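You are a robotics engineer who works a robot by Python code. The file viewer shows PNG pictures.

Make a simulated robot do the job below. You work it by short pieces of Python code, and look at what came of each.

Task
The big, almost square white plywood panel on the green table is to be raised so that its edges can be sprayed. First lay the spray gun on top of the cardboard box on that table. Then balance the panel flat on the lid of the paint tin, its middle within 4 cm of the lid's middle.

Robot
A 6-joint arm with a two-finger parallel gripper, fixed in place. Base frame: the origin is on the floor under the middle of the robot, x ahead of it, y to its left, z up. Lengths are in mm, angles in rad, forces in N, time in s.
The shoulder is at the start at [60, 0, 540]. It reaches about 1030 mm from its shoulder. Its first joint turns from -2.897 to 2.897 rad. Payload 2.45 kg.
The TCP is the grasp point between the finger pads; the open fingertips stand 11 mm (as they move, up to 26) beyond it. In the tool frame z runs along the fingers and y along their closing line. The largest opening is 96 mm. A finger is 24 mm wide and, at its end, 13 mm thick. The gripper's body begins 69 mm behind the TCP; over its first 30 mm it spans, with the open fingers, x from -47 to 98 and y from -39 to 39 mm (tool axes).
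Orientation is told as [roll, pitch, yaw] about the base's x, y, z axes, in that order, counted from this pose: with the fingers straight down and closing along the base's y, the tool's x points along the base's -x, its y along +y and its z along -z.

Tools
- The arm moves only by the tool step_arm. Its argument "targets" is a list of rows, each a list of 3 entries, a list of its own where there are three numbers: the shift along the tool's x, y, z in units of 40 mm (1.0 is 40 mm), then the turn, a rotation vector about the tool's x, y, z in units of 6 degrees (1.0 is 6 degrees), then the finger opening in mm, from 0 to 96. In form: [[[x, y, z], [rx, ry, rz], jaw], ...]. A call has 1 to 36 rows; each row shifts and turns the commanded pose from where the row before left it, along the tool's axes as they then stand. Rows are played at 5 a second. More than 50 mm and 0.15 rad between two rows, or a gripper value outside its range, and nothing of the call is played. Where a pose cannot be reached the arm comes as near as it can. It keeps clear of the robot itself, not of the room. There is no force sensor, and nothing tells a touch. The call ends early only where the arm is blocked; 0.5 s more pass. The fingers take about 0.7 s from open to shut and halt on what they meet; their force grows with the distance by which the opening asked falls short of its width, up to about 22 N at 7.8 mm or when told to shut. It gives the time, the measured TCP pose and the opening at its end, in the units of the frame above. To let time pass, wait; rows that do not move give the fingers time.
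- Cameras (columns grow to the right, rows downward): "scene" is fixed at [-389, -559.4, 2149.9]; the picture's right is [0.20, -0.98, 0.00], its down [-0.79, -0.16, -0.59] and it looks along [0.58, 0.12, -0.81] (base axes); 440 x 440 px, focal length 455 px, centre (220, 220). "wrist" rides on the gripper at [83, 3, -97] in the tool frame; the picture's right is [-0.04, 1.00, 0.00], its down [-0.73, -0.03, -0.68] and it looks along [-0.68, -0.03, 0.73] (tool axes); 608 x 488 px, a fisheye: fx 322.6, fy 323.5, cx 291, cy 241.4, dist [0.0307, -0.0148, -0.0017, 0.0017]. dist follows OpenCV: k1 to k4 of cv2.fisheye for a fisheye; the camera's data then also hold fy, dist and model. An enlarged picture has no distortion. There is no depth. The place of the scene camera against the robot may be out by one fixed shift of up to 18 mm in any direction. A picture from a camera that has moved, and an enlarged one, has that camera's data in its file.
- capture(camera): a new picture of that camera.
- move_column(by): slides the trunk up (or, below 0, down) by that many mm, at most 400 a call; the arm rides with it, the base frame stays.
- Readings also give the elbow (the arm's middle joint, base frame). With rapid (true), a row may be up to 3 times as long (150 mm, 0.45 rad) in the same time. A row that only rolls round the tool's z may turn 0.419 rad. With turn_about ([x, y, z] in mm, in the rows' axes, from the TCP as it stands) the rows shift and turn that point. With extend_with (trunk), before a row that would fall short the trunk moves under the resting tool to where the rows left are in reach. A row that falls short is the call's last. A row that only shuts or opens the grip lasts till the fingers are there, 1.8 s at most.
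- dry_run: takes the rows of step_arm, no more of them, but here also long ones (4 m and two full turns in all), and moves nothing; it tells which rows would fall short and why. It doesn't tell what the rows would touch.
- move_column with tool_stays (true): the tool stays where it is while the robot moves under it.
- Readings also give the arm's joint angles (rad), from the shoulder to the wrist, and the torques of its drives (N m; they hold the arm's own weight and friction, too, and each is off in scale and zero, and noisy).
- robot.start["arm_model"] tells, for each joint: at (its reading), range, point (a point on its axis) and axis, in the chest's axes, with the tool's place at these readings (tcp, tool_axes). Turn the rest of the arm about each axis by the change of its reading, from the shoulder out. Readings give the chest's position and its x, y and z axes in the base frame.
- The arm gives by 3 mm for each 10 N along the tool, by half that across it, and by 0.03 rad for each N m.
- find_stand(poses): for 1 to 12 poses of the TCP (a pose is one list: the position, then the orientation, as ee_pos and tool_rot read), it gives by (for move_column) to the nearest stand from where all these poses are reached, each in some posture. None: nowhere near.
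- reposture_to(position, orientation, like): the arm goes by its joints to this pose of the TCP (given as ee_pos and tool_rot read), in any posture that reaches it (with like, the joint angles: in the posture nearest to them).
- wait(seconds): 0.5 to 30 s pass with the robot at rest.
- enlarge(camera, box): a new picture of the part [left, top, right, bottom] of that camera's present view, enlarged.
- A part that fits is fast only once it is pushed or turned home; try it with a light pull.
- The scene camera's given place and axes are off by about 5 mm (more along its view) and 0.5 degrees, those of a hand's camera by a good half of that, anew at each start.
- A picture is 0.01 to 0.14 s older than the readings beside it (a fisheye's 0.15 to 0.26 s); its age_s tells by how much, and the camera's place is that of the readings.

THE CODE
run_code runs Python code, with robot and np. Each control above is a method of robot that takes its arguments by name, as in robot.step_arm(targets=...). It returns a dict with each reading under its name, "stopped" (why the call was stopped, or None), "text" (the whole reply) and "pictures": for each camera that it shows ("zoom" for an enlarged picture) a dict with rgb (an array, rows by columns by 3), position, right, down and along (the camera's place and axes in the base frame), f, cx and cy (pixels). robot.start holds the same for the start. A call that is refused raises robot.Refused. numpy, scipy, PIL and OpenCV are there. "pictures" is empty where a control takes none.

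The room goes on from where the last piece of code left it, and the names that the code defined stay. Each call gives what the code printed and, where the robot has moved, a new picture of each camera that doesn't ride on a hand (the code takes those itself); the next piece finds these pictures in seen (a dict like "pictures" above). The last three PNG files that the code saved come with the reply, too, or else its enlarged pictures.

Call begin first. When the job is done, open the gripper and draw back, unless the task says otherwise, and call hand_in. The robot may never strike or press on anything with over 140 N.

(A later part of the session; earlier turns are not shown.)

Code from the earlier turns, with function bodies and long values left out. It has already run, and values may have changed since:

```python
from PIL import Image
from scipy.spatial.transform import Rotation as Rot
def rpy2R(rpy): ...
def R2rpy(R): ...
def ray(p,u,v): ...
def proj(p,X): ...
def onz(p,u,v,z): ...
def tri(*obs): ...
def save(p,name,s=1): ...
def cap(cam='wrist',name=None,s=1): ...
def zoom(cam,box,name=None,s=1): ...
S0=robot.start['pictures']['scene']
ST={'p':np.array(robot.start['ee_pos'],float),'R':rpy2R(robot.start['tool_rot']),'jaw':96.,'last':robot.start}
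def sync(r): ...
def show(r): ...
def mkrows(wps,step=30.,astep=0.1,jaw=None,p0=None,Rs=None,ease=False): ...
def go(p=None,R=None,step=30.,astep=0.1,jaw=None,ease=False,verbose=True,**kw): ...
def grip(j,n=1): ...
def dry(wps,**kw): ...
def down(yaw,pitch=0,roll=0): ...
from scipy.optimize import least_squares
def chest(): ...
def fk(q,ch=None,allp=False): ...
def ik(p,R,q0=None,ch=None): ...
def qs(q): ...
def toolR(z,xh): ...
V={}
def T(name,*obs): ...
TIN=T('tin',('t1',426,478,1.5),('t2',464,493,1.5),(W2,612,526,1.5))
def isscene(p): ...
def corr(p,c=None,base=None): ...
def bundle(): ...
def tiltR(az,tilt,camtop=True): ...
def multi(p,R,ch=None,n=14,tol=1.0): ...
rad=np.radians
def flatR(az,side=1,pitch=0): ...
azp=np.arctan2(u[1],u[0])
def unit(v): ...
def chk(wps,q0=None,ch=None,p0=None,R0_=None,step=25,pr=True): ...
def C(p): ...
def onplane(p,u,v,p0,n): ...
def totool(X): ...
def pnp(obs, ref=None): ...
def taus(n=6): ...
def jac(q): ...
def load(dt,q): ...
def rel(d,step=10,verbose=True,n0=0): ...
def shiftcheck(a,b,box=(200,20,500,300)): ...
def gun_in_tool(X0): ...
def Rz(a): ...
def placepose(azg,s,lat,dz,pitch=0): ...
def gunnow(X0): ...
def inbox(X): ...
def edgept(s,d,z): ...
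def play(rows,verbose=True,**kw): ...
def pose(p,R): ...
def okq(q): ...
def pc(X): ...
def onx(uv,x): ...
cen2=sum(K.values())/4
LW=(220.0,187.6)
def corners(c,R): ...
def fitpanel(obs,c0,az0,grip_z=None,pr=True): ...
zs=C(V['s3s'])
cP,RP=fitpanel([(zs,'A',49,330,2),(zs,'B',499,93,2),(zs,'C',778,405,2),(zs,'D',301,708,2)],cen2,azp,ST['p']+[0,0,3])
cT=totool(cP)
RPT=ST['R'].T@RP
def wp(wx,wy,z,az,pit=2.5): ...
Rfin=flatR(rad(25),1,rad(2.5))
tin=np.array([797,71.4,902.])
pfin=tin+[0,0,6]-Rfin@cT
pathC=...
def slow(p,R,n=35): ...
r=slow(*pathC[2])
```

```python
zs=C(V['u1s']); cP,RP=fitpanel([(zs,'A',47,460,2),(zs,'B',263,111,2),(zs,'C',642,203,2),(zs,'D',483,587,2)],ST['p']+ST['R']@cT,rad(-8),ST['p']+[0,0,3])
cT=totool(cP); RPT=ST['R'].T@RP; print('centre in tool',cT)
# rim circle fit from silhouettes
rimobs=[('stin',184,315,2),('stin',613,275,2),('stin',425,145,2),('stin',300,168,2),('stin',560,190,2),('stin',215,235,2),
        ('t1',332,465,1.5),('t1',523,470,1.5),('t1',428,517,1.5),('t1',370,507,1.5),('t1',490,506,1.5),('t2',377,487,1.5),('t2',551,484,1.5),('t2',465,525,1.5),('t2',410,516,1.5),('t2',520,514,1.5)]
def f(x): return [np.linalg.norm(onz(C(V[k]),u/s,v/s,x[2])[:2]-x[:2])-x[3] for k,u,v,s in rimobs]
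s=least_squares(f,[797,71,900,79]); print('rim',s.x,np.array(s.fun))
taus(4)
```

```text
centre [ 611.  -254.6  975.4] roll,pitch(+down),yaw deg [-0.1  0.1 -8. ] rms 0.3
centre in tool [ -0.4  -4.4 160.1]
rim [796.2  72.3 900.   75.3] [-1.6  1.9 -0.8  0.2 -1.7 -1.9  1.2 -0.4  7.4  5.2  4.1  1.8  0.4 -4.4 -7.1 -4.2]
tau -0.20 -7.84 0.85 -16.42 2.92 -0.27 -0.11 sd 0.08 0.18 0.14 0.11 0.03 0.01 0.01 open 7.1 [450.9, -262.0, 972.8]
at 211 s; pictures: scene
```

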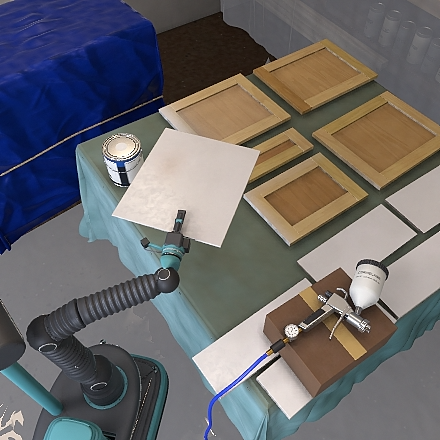

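```python
tin=np.array([797,72,900.])
pfin=tin+[0,0,6]-Rfin@cT; print(pfin)
pm=(ST['p']+pfin)/2; pm[2]=970
r=slow(pm,flatR(rad(14),1,rad(2.5)),n=28); assert r['opening']<8.5
r=slow(pfin+[0,0,55],Rfin,n=28)
V['u2']=cap(name='b.png',s=1.5)
V['u2s']=zoom('scene',[30,60,220,250],'c.png',2)
```

```text
[651.7   4.7 903.5]
t 216.4 pos [551.1, -128.4, 968.0] rot [1.609, 0.009, -1.319] open 7.1 stopped None
   q [0.585, -0.209, 0.0, 1.681, 1.534, 0.836, 0.105] tau [0.09, -9.18, 0.77, -17.92, 2.43, -0.19, -0.07] elbow [19.7, 27.1, 883.0] trunk [0.0, 150.0]
t 222.5 pos [651.0, 5.4, 958.7] rot [1.621, -0.001, -1.138] open 7.4 stopped None
   q [0.222, -0.051, 0.0, 1.557, 1.569, 0.654, 0.038] tau [-0.27, -13.14, 0.73, -18.5, 2.07, -0.09, -0.1] elbow [79.2, -3.5, 882.8] trunk [0.0, 150.0]
at 223 s; pictures: scene, b.png, c.png
```

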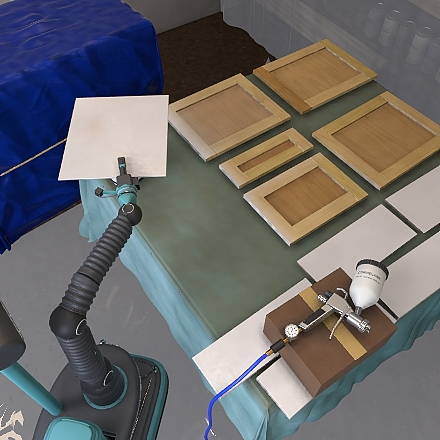

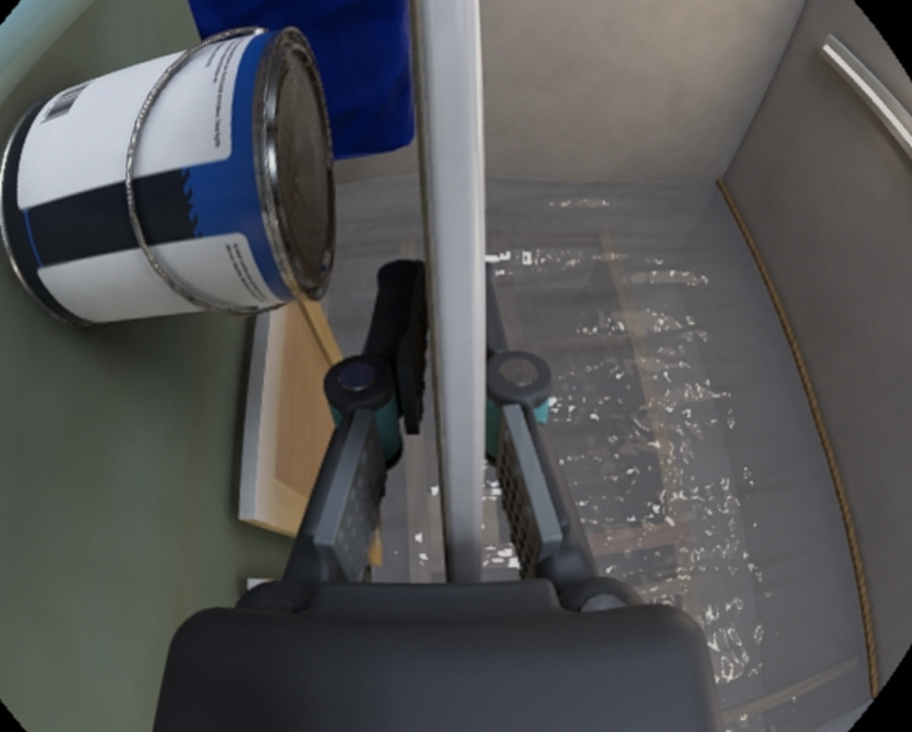

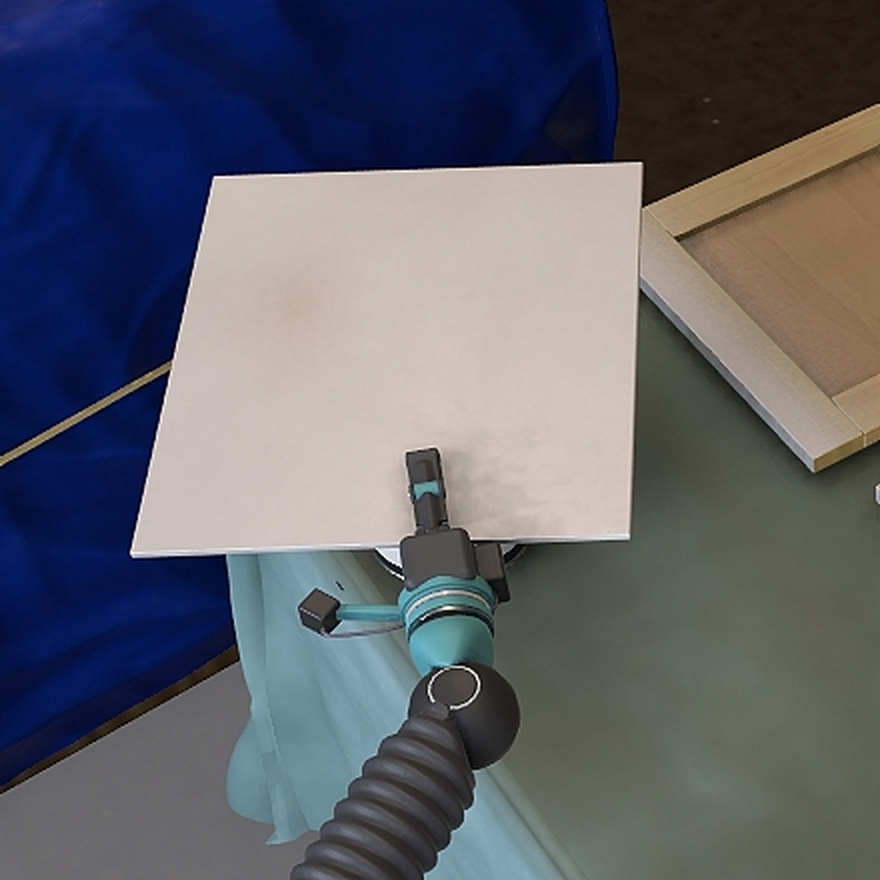

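```python
zs=C(V['u2s']); cP,RP=fitpanel([(zs,'A',131,553,2),(zs,'B',213,176,2),(zs,'C',643,162,2),(zs,'D',630,536,2)],ST['p']+ST['R']@cT,rad(14),ST['p']+[0,0,3])
cT=totool(cP); print(cT)
V['u2z']=zoom('wrist',[100,5,310,215],'a.png',1.5)
w=C(V['u2'])
for z in (896,900,904):
    pts=np.array([onz(w,u/1.5,v/1.5,z) for u,v in[(292,28),(316,299),(335,200),(327,110),(310,50),(331,270),(270,170),(270,100),(283,240)]])
    s=least_squares(lambda x:np.linalg.norm(pts[:,:2]-x[:2],axis=1)-x[2],[797,72,77]); print(z,s.x,s.fun)
```

```text
centre [799.   74.1 962.5] roll,pitch(+down),yaw deg [ 0.1 -0.2 13.9] rms 0.5
[  0.3  -4.4 163.2]
896 [804.4  71.1  76.8] [ 0.7  0.4 -0.4  1.9 -1.3 -1.2  1.1 -2.   0.9]
900 [786.4  69.   71.8] [ 0.7  0.4 -0.4  1.7 -1.2 -1.2  1.  -1.9  0.9]
904 [768.4  67.   66.9] [ 0.6  0.4 -0.4  1.6 -1.1 -1.1  0.9 -1.8  0.8]
at 223 s; pictures: a.png
```

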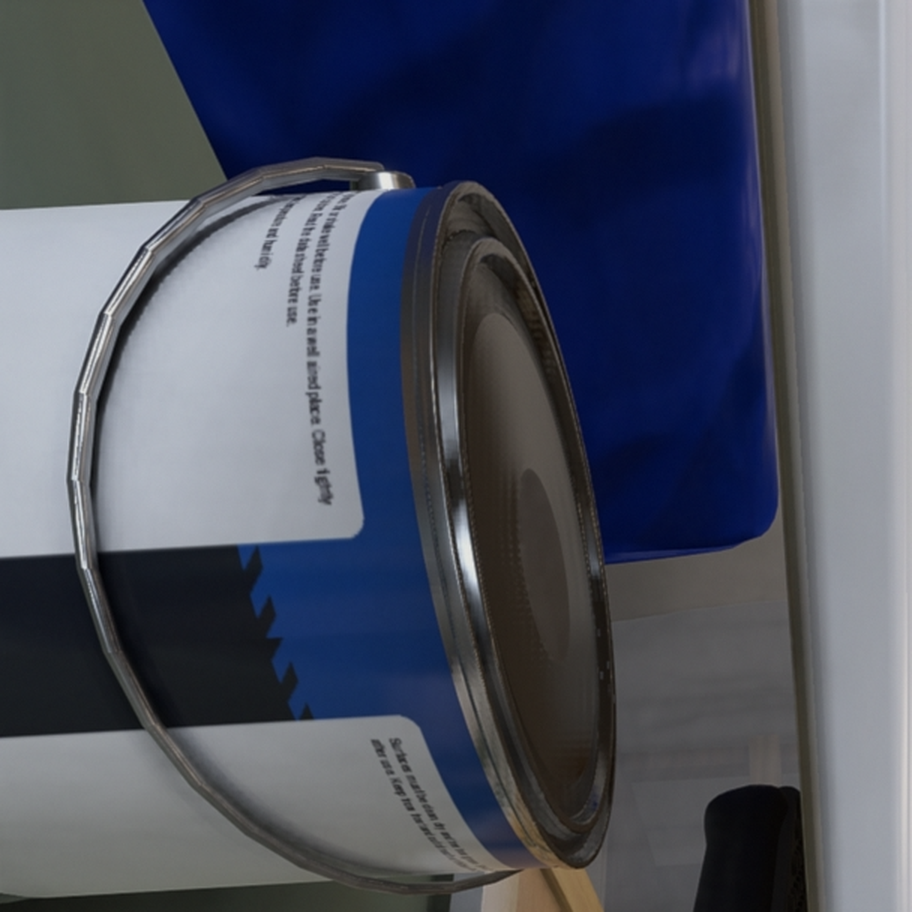

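```python
r=slow(ST['p']+[0,-2,-47],Rfin,n=22); tair=taus(3)
V['u3']=cap(name='a.png',s=1.5)
for i in range(12):
    r=rel([0,0,-2],step=1.0,verbose=False); print(r['t'],r['ee_pos'],r['tool_rot'],r['opening'],r['joint torques'])
    if r['joint torques'][3]>tair[3]+2.5: break
taus(3)
V['u4']=cap(name='b.png',s=1.5)
V['u4z']=zoom('wrist',[170,5,380,215],'c.png',1.5)
```

```text
t 227.0 pos [650.6, 3.2, 912.8] rot [1.609, -0.006, -1.13] open 7.4 stopped None
   q [0.229, -0.061, 0.0, 1.684, 1.698, 0.675, -0.136] tau [0.39, -13.97, 0.95, -18.02, 2.2, 0.3, -0.15] elbow [71.5, -1.2, 883.9] trunk [0.0, 150.0]
tau -0.02 -13.05 0.91 -18.05 2.09 0.36 -0.12 sd 0.16 0.45 0.05 0.25 0.02 0.04 0.02 open 7.4 [650.7, 4.3, 911.9]
229.2 [650.8, 3.7, 910.1] [1.609, -0.004, -1.13] 7.4 [-0.02, -13.54, 1.08, -18.86, 1.99, 0.37, -0.07]
229.9 [651.6, 4.0, 908.1] [1.609, -0.004, -1.13] 7.4 [-0.17, -13.17, 0.76, -18.27, 2.0, 0.42, -0.03]
230.6 [651.4, 3.7, 905.6] [1.609, -0.006, -1.13] 7.4 [-0.57, -13.15, 0.71, -18.66, 2.03, 0.42, -0.08]
231.5 [650.0, 2.9, 904.2] [1.611, -0.006, -1.128] 7.4 [0.18, -13.67, 0.97, -17.83, 2.14, 0.44, -0.21]
232.1 [651.7, 3.7, 902.8] [1.616, -0.002, -1.132] 7.4 [-0.41, -12.78, 1.0, -17.29, 1.86, 0.37, -0.1]
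233.2 [650.5, 4.2, 900.9] [1.611, -0.004, -1.133] 6.5 [-0.29, -12.95, 0.99, -16.84, 1.84, 0.5, -0.18]
234.0 [650.2, 4.1, 898.7] [1.617, -0.007, -1.13] 6.0 [-0.15, -11.37, 0.69, -16.09, 1.62, 0.29, -0.2]
234.5 [650.2, 4.1, 898.2] [1.623, -0.005, -1.132] 6.0 [-0.33, -10.54, 1.16, -14.29, 1.09, 0.35, -0.13]
tau -0.34 -9.85 0.84 -13.77 1.02 0.33 -0.19 sd 0.13 0.16 0.07 0.23 0.05 0.04 0.02 open 6.0 [650.2, 3.1, 899.0]
at 236 s; pictures: scene, a.png, b.png, c.png
```

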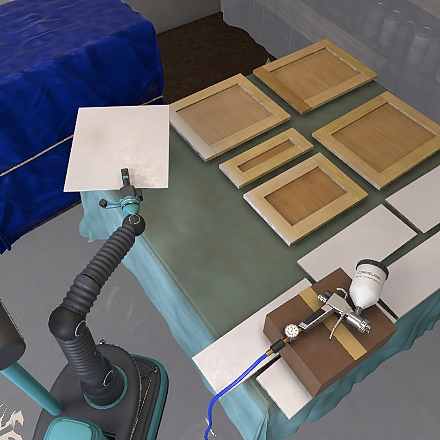

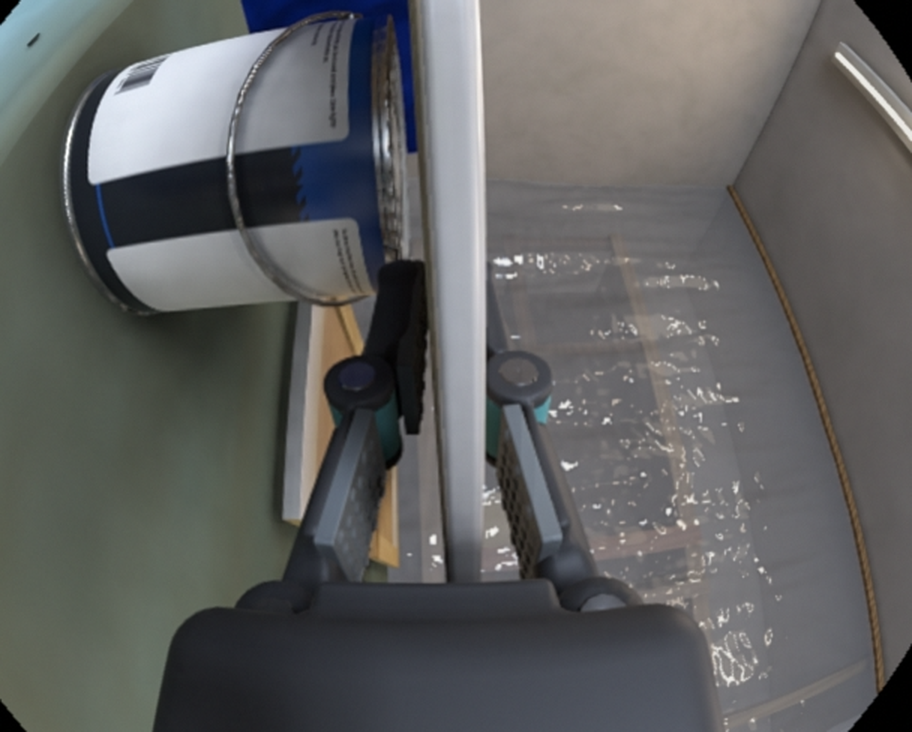

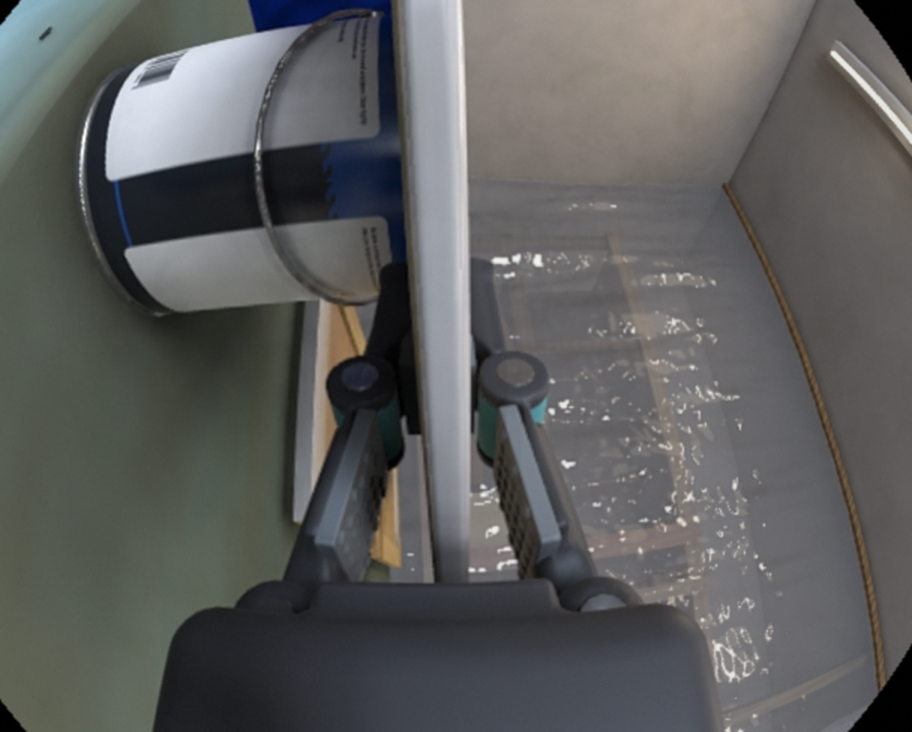

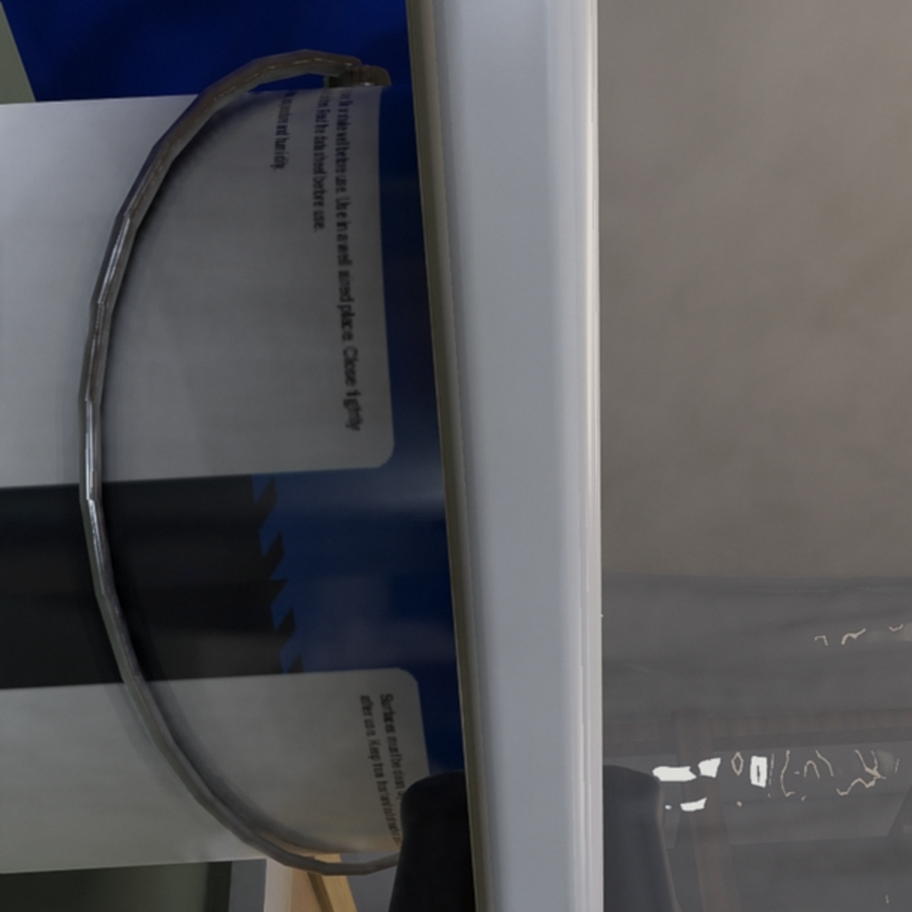

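```python
Rl=flatR(rad(25),1,rad(0.2))
go([650.5,3.5,902.3],Rl,step=0.6,astep=0.005,ease=True); taus(4)
V['u5']=cap(name='b.png',s=1.5)
V['u5s']=zoom('scene',[30,60,220,250],'c.png',2)
```

```text
t 239.3 pos [651.3, 3.6, 901.3] rot [1.586, 0.0, -1.133] open 6.0 stopped None
   q [0.227, -0.059, 0.0, 1.695, 1.674, 0.67, -0.12] tau [0.29, -11.01, 0.75, -14.24, 1.11, 0.29, -0.09] elbow [74.4, -3.9, 881.8] trunk [0.0, 150.0]
tau -0.30 -10.52 0.85 -14.63 1.01 0.18 -0.07 sd 0.21 0.17 0.02 0.14 0.07 0.04 0.03 open 6.0 [651.3, 3.6, 901.2]
at 241 s; pictures: scene, b.png, c.png
```

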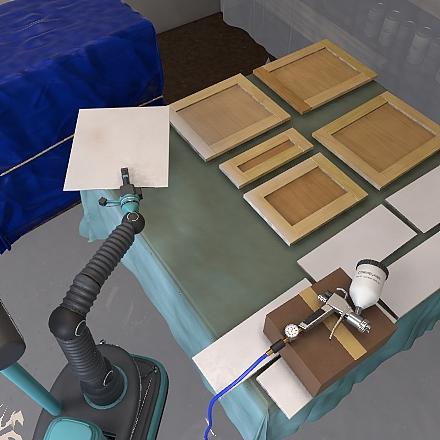

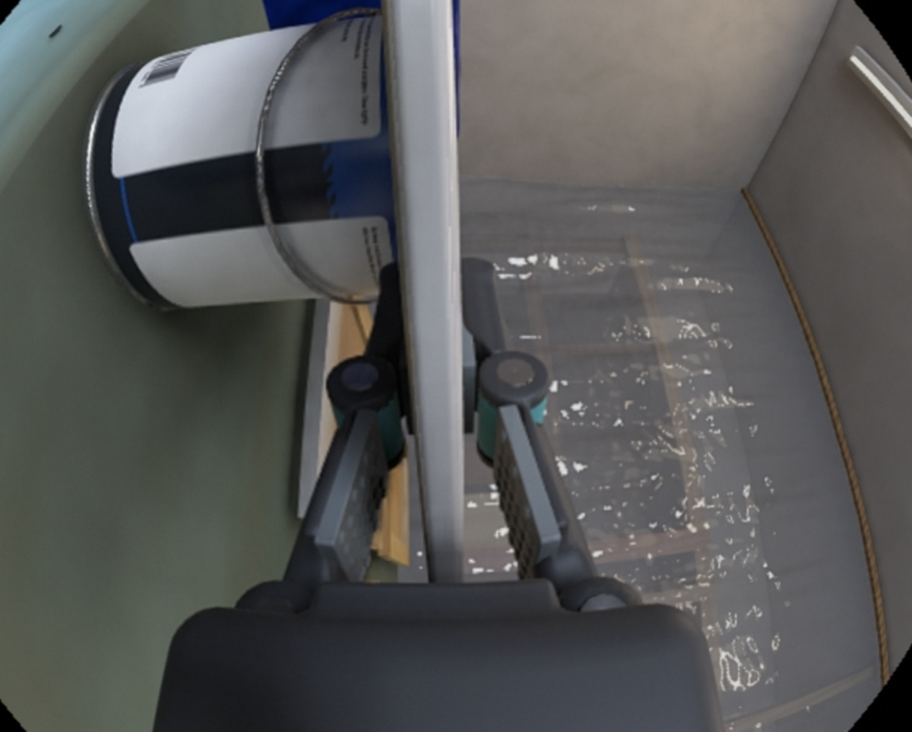

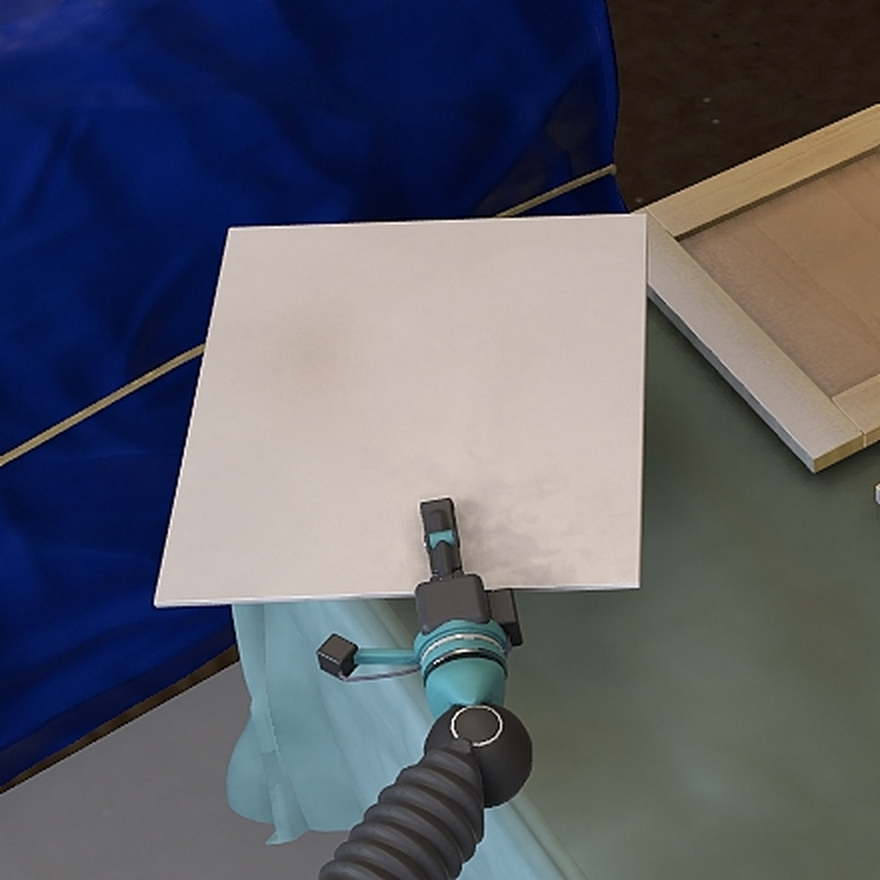

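```python
zs=C(V['u5s']); cP,RP=fitpanel([(zs,'A',155,602,2),(zs,'B',229,227,2),(zs,'C',648,214,2),(zs,'D',639,585,2)],ST['p']+ST['R']@cT,rad(14),ST['p']+[0,0,3])
grip(10,4); grip(18,2); grip(34,2); taus(3)
V['u6']=cap(name='b.png',s=1.5)
V['u6s']=zoom('scene',[30,60,220,250],'c.png',2)
```

```text
centre [799.5  73.5 905.1] roll,pitch(+down),yaw deg [ 0.4 -0.2 14.2] rms 0.3
t 242.8 pos [652.6, 4.9, 900.4] rot [1.562, -0.003, -1.131] open 10.0 stopped None
   q [0.227, -0.059, 0.0, 1.686, 1.632, 0.667, -0.086] tau [-0.06, -9.58, 0.92, -13.49, 0.87, 0.12, -0.11] elbow [74.4, -3.9, 881.8] trunk [0.0, 150.0]
t 243.8 pos [651.5, 4.7, 899.6] rot [1.562, -0.003, -1.131] open 17.9 stopped None
   q [0.227, -0.059, 0.0, 1.688, 1.634, 0.667, -0.089] tau [-0.15, -9.62, 0.91, -13.26, 0.78, 0.05, -0.13] elbow [74.4, -3.9, 881.8] trunk [0.0, 150.0]
t 244.8 pos [652.2, 4.8, 901.0] rot [1.562, -0.003, -1.131] open 34.0 stopped None
   q [0.227, -0.059, 0.0, 1.686, 1.632, 0.667, -0.086] tau [0.2, -9.75, 0.79, -13.29, 0.77, 0.06, -0.06] elbow [74.4, -3.9, 881.8] trunk [0.0, 150.0]
tau -0.14 -9.75 0.91 -13.35 0.84 0.07 -0.13 sd 0.02 0.07 0.17 0.17 0.04 0.01 0.02 open 34.0 [652.2, 4.8, 901.0]
at 246 s; pictures: scene, b.png, c.png
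```

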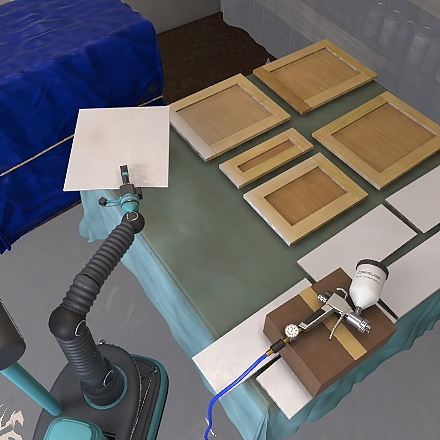

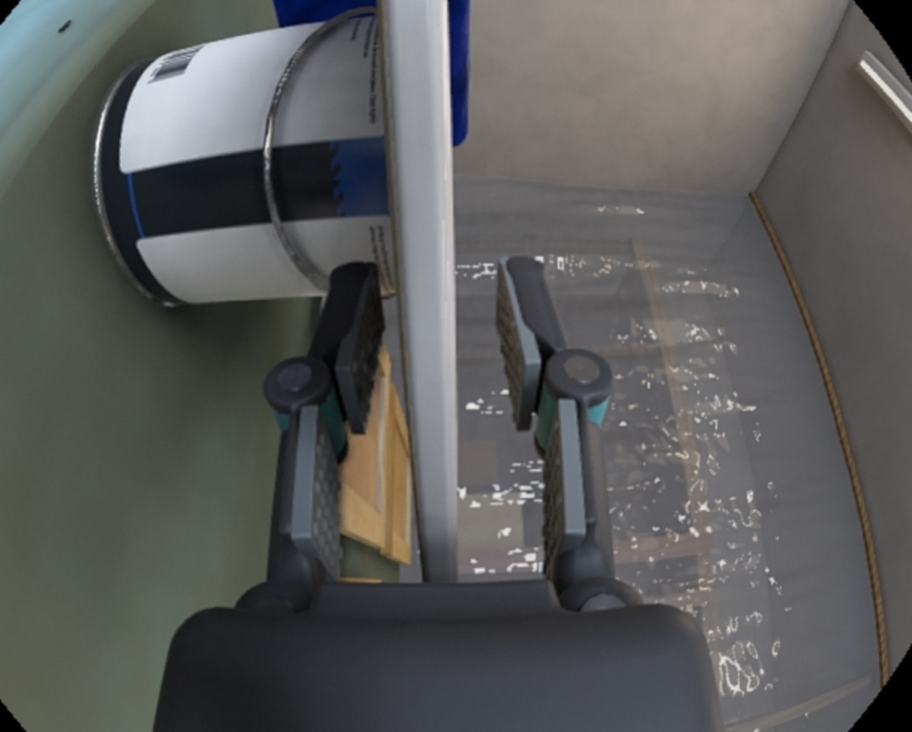

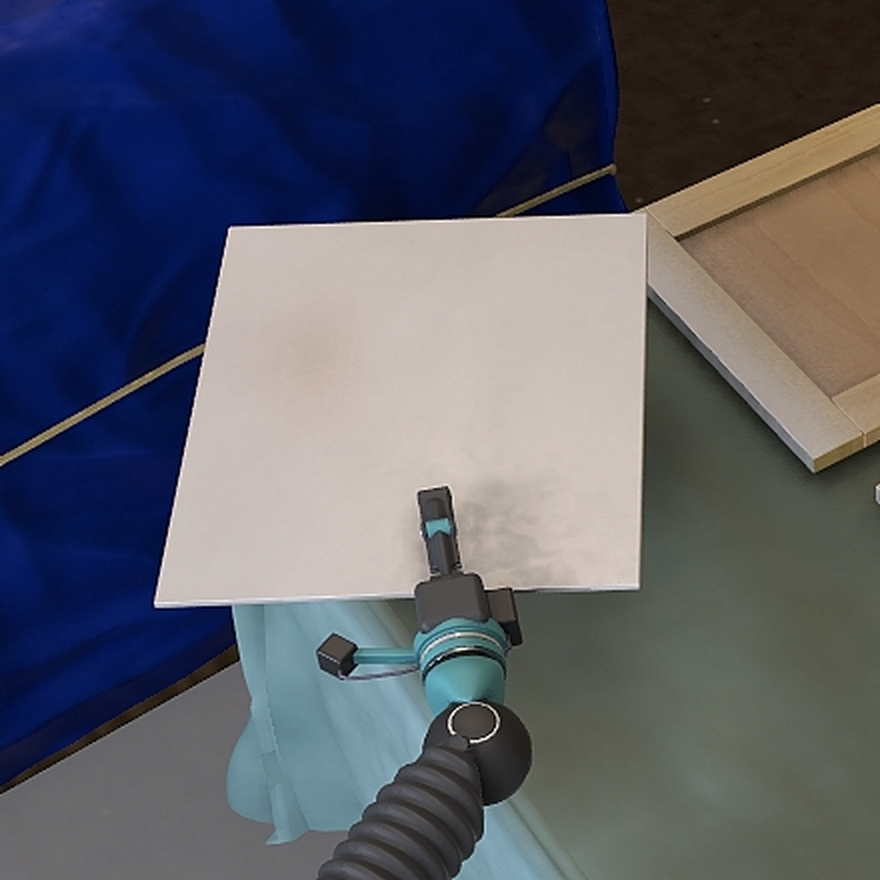

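```python
h=unit(Rl[:,2]*[1,1,0]); pb=ST['p']-h*120
dry([(pb,Rl),([520,-150,900],flatR(rad(20),1))],step=10)
grip(44,2)
go(pb,Rl,step=8,ease=True)
go([520,-150,900],flatR(rad(20),1),step=15,ease=True)
grip(96,3)
r=robot.wait(seconds=5); sync(r)
V['f0']=cap(name='b.png',s=1.5)
V['f0s']=zoom('scene',[30,60,220,250],'c.png',2)
V['f1s']=zoom('scene',[200,230,420,440],'a.png',2)
```

```text
23 every row is in reach
t 247.0 pos [652.2, 4.8, 900.9] rot [1.562, -0.003, -1.131] open 44.0 stopped None
   q [0.227, -0.059, 0.0, 1.686, 1.63, 0.667, -0.086] tau [-0.25, -9.93, 0.91, -13.07, 0.84, 0.08, -0.16] elbow [74.4, -3.9, 881.8] trunk [0.0, 150.0]
t 251.9 pos [544.0, -46.2, 899.6] rot [1.576, 0.001, -1.133] open 44.0 stopped None
   q [0.463, -0.264, 0.0, 1.883, 1.616, 0.902, -0.065] tau [0.29, -4.87, 0.78, -12.98, 1.02, 0.13, -0.09] elbow [-1.8, 32.3, 878.8] trunk [0.0, 150.0]
t 254.6 pos [518.4, -151.2, 901.8] rot [1.569, 0.006, -1.223] open 44.0 stopped None
   q [0.735, -0.213, 0.0, 1.833, 1.593, 1.086, -0.051] tau [0.39, -5.97, 1.02, -12.3, 1.2, 0.11, -0.12] elbow [25.8, 31.9, 881.4] trunk [0.0, 150.0]
t 255.9 pos [518.2, -150.6, 902.0] rot [1.568, 0.003, -1.228] open 95.6 stopped None
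   q [0.733, -0.215, 0.0, 1.836, 1.595, 1.077, -0.051] tau [-0.17, -5.44, 1.01, -12.36, 1.16, 0.07, -0.12] elbow [21.9, 33.4, 883.9] trunk [0.0, 150.0]
at 261 s; pictures: scene, b.png, c.png, a.png
```

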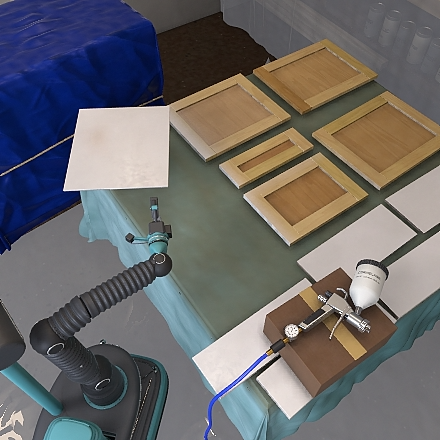

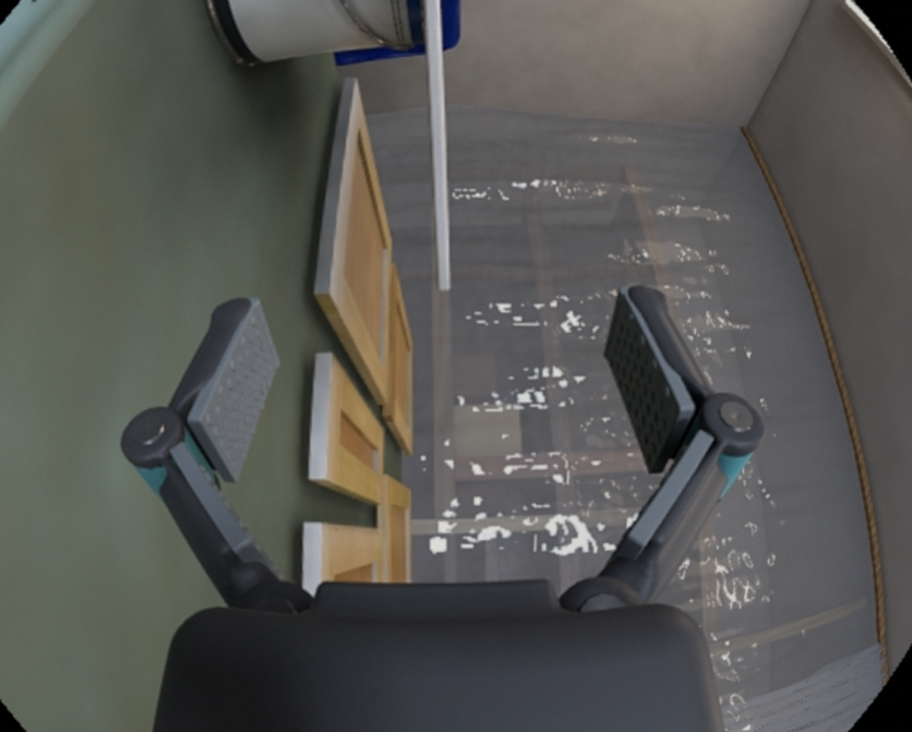

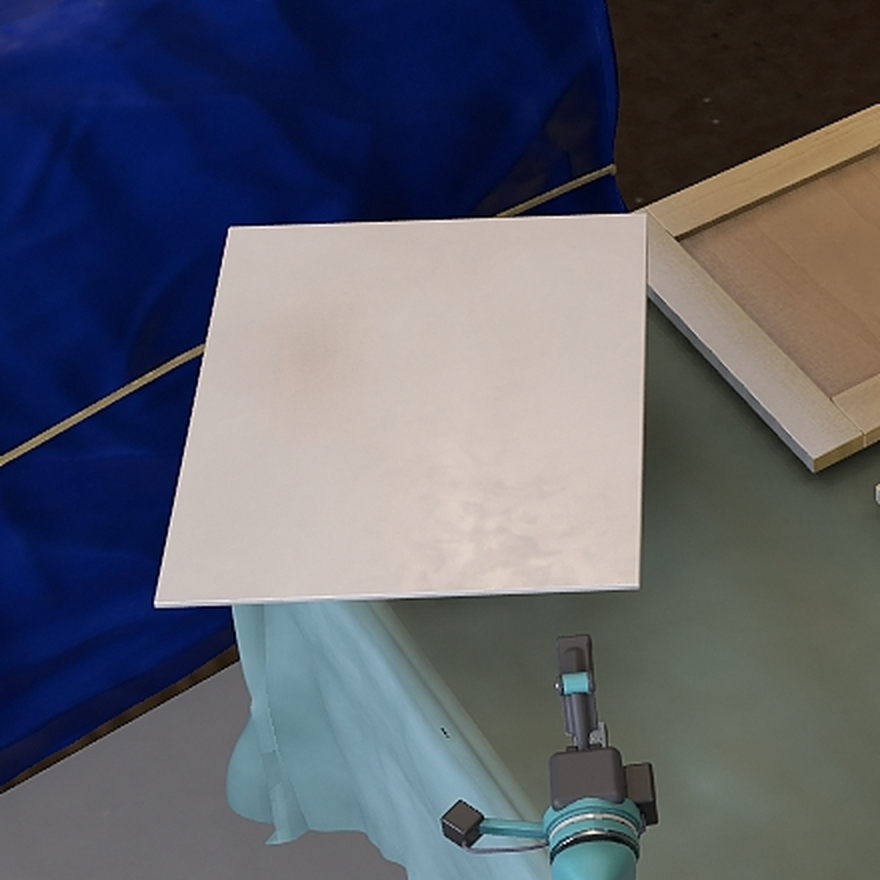

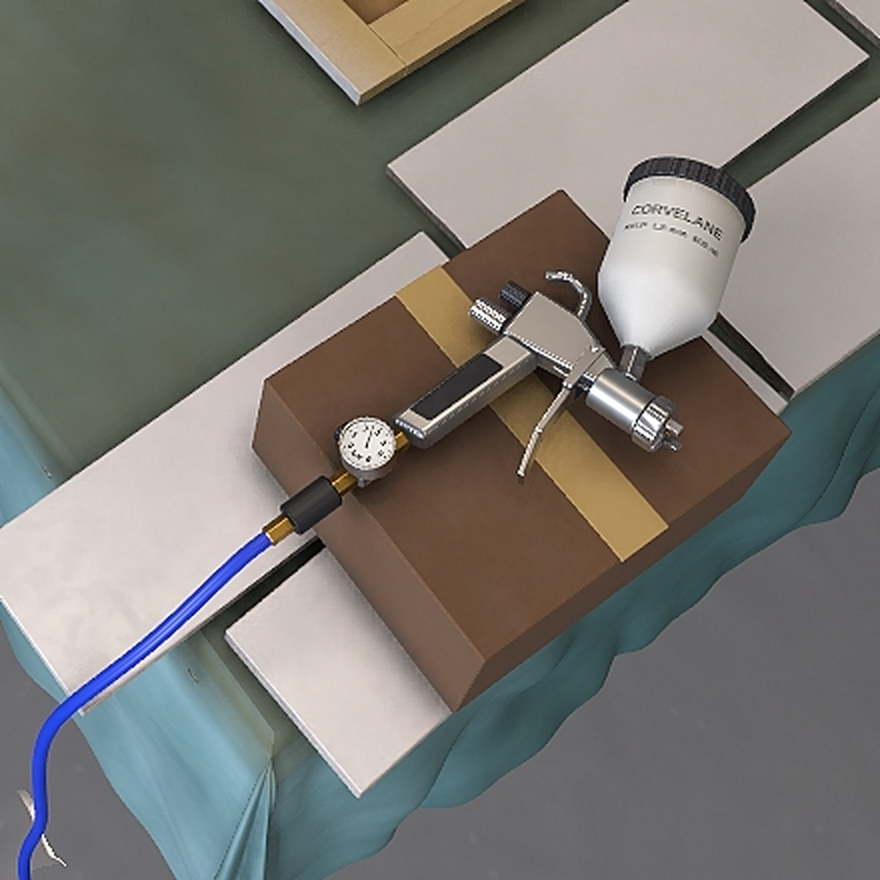

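```python
zs=C(V['f0s']); cP,RP=fitpanel([(zs,'A',155,602,2),(zs,'B',229,226,2),(zs,'C',648,213,2),(zs,'D',639,585,2)],[799,73,905],rad(14),np.array([651,4,905.]))
print('lid middle (scene)',onz(C(V['stin']),399/2,294/2,897.5),'wrist',TIN,'offset',np.linalg.norm(cP[:2]-tin[:2]))
S1=cap('scene')
Image.fromarray(np.hstack([S0['rgb'],S1['rgb']])).resize((1760,880),Image.LANCZOS).save('a.png')
zoom('scene',[180,380,240,440],'b.png',1.5)
```

```text
centre [799.   73.1 906.2] roll,pitch(+down),yaw deg [ 0.3 -0.4 14.2] rms 0.2
lid middle (scene) [797.1  71.3 897.5] wrist [798.1  72.5 897.2] offset 2.3256274070850314
at 261 s; pictures: a.png, b.png
```

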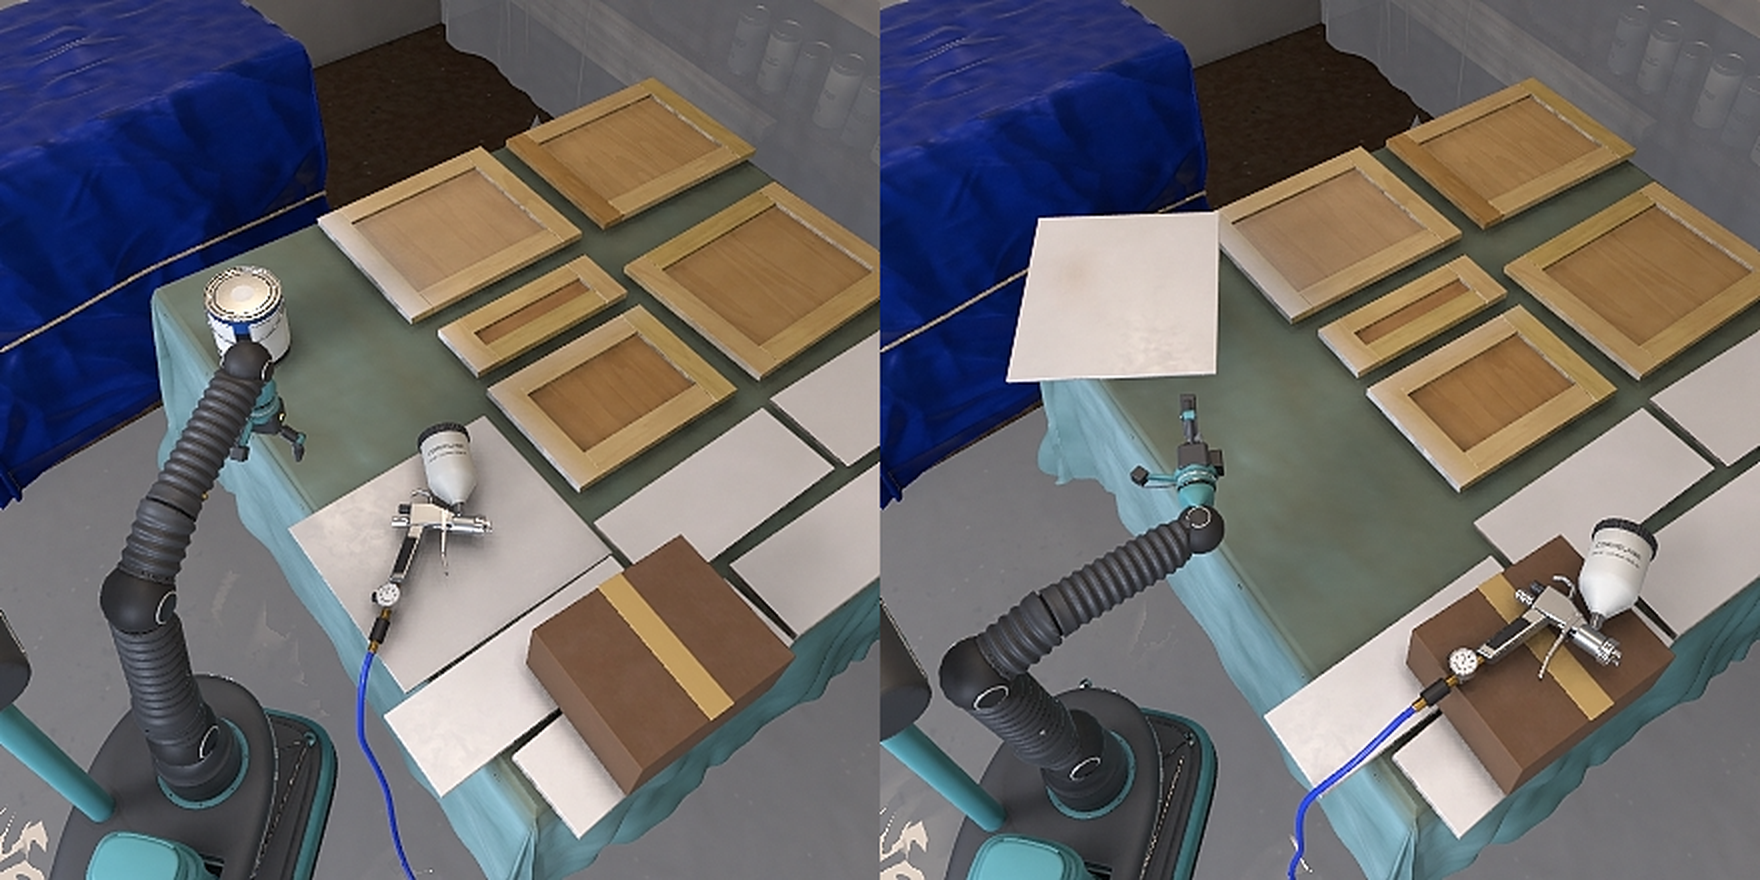

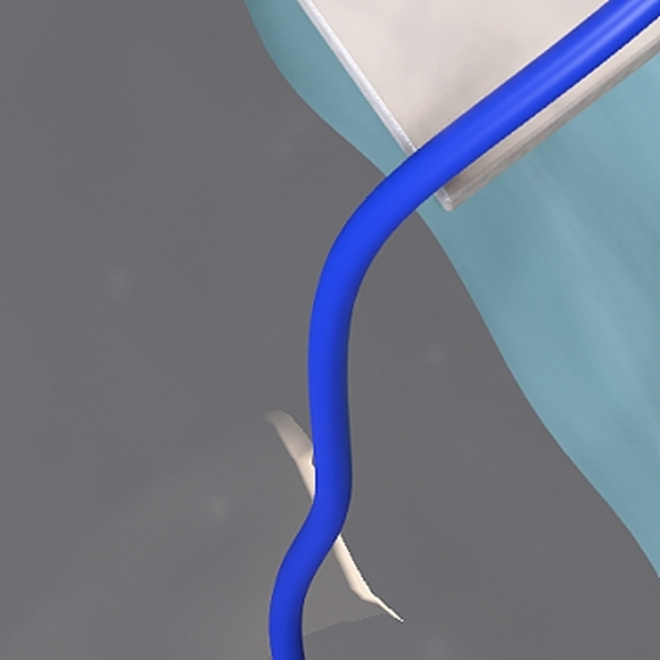

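Request:
hand_in()

```text
Handed in.
```

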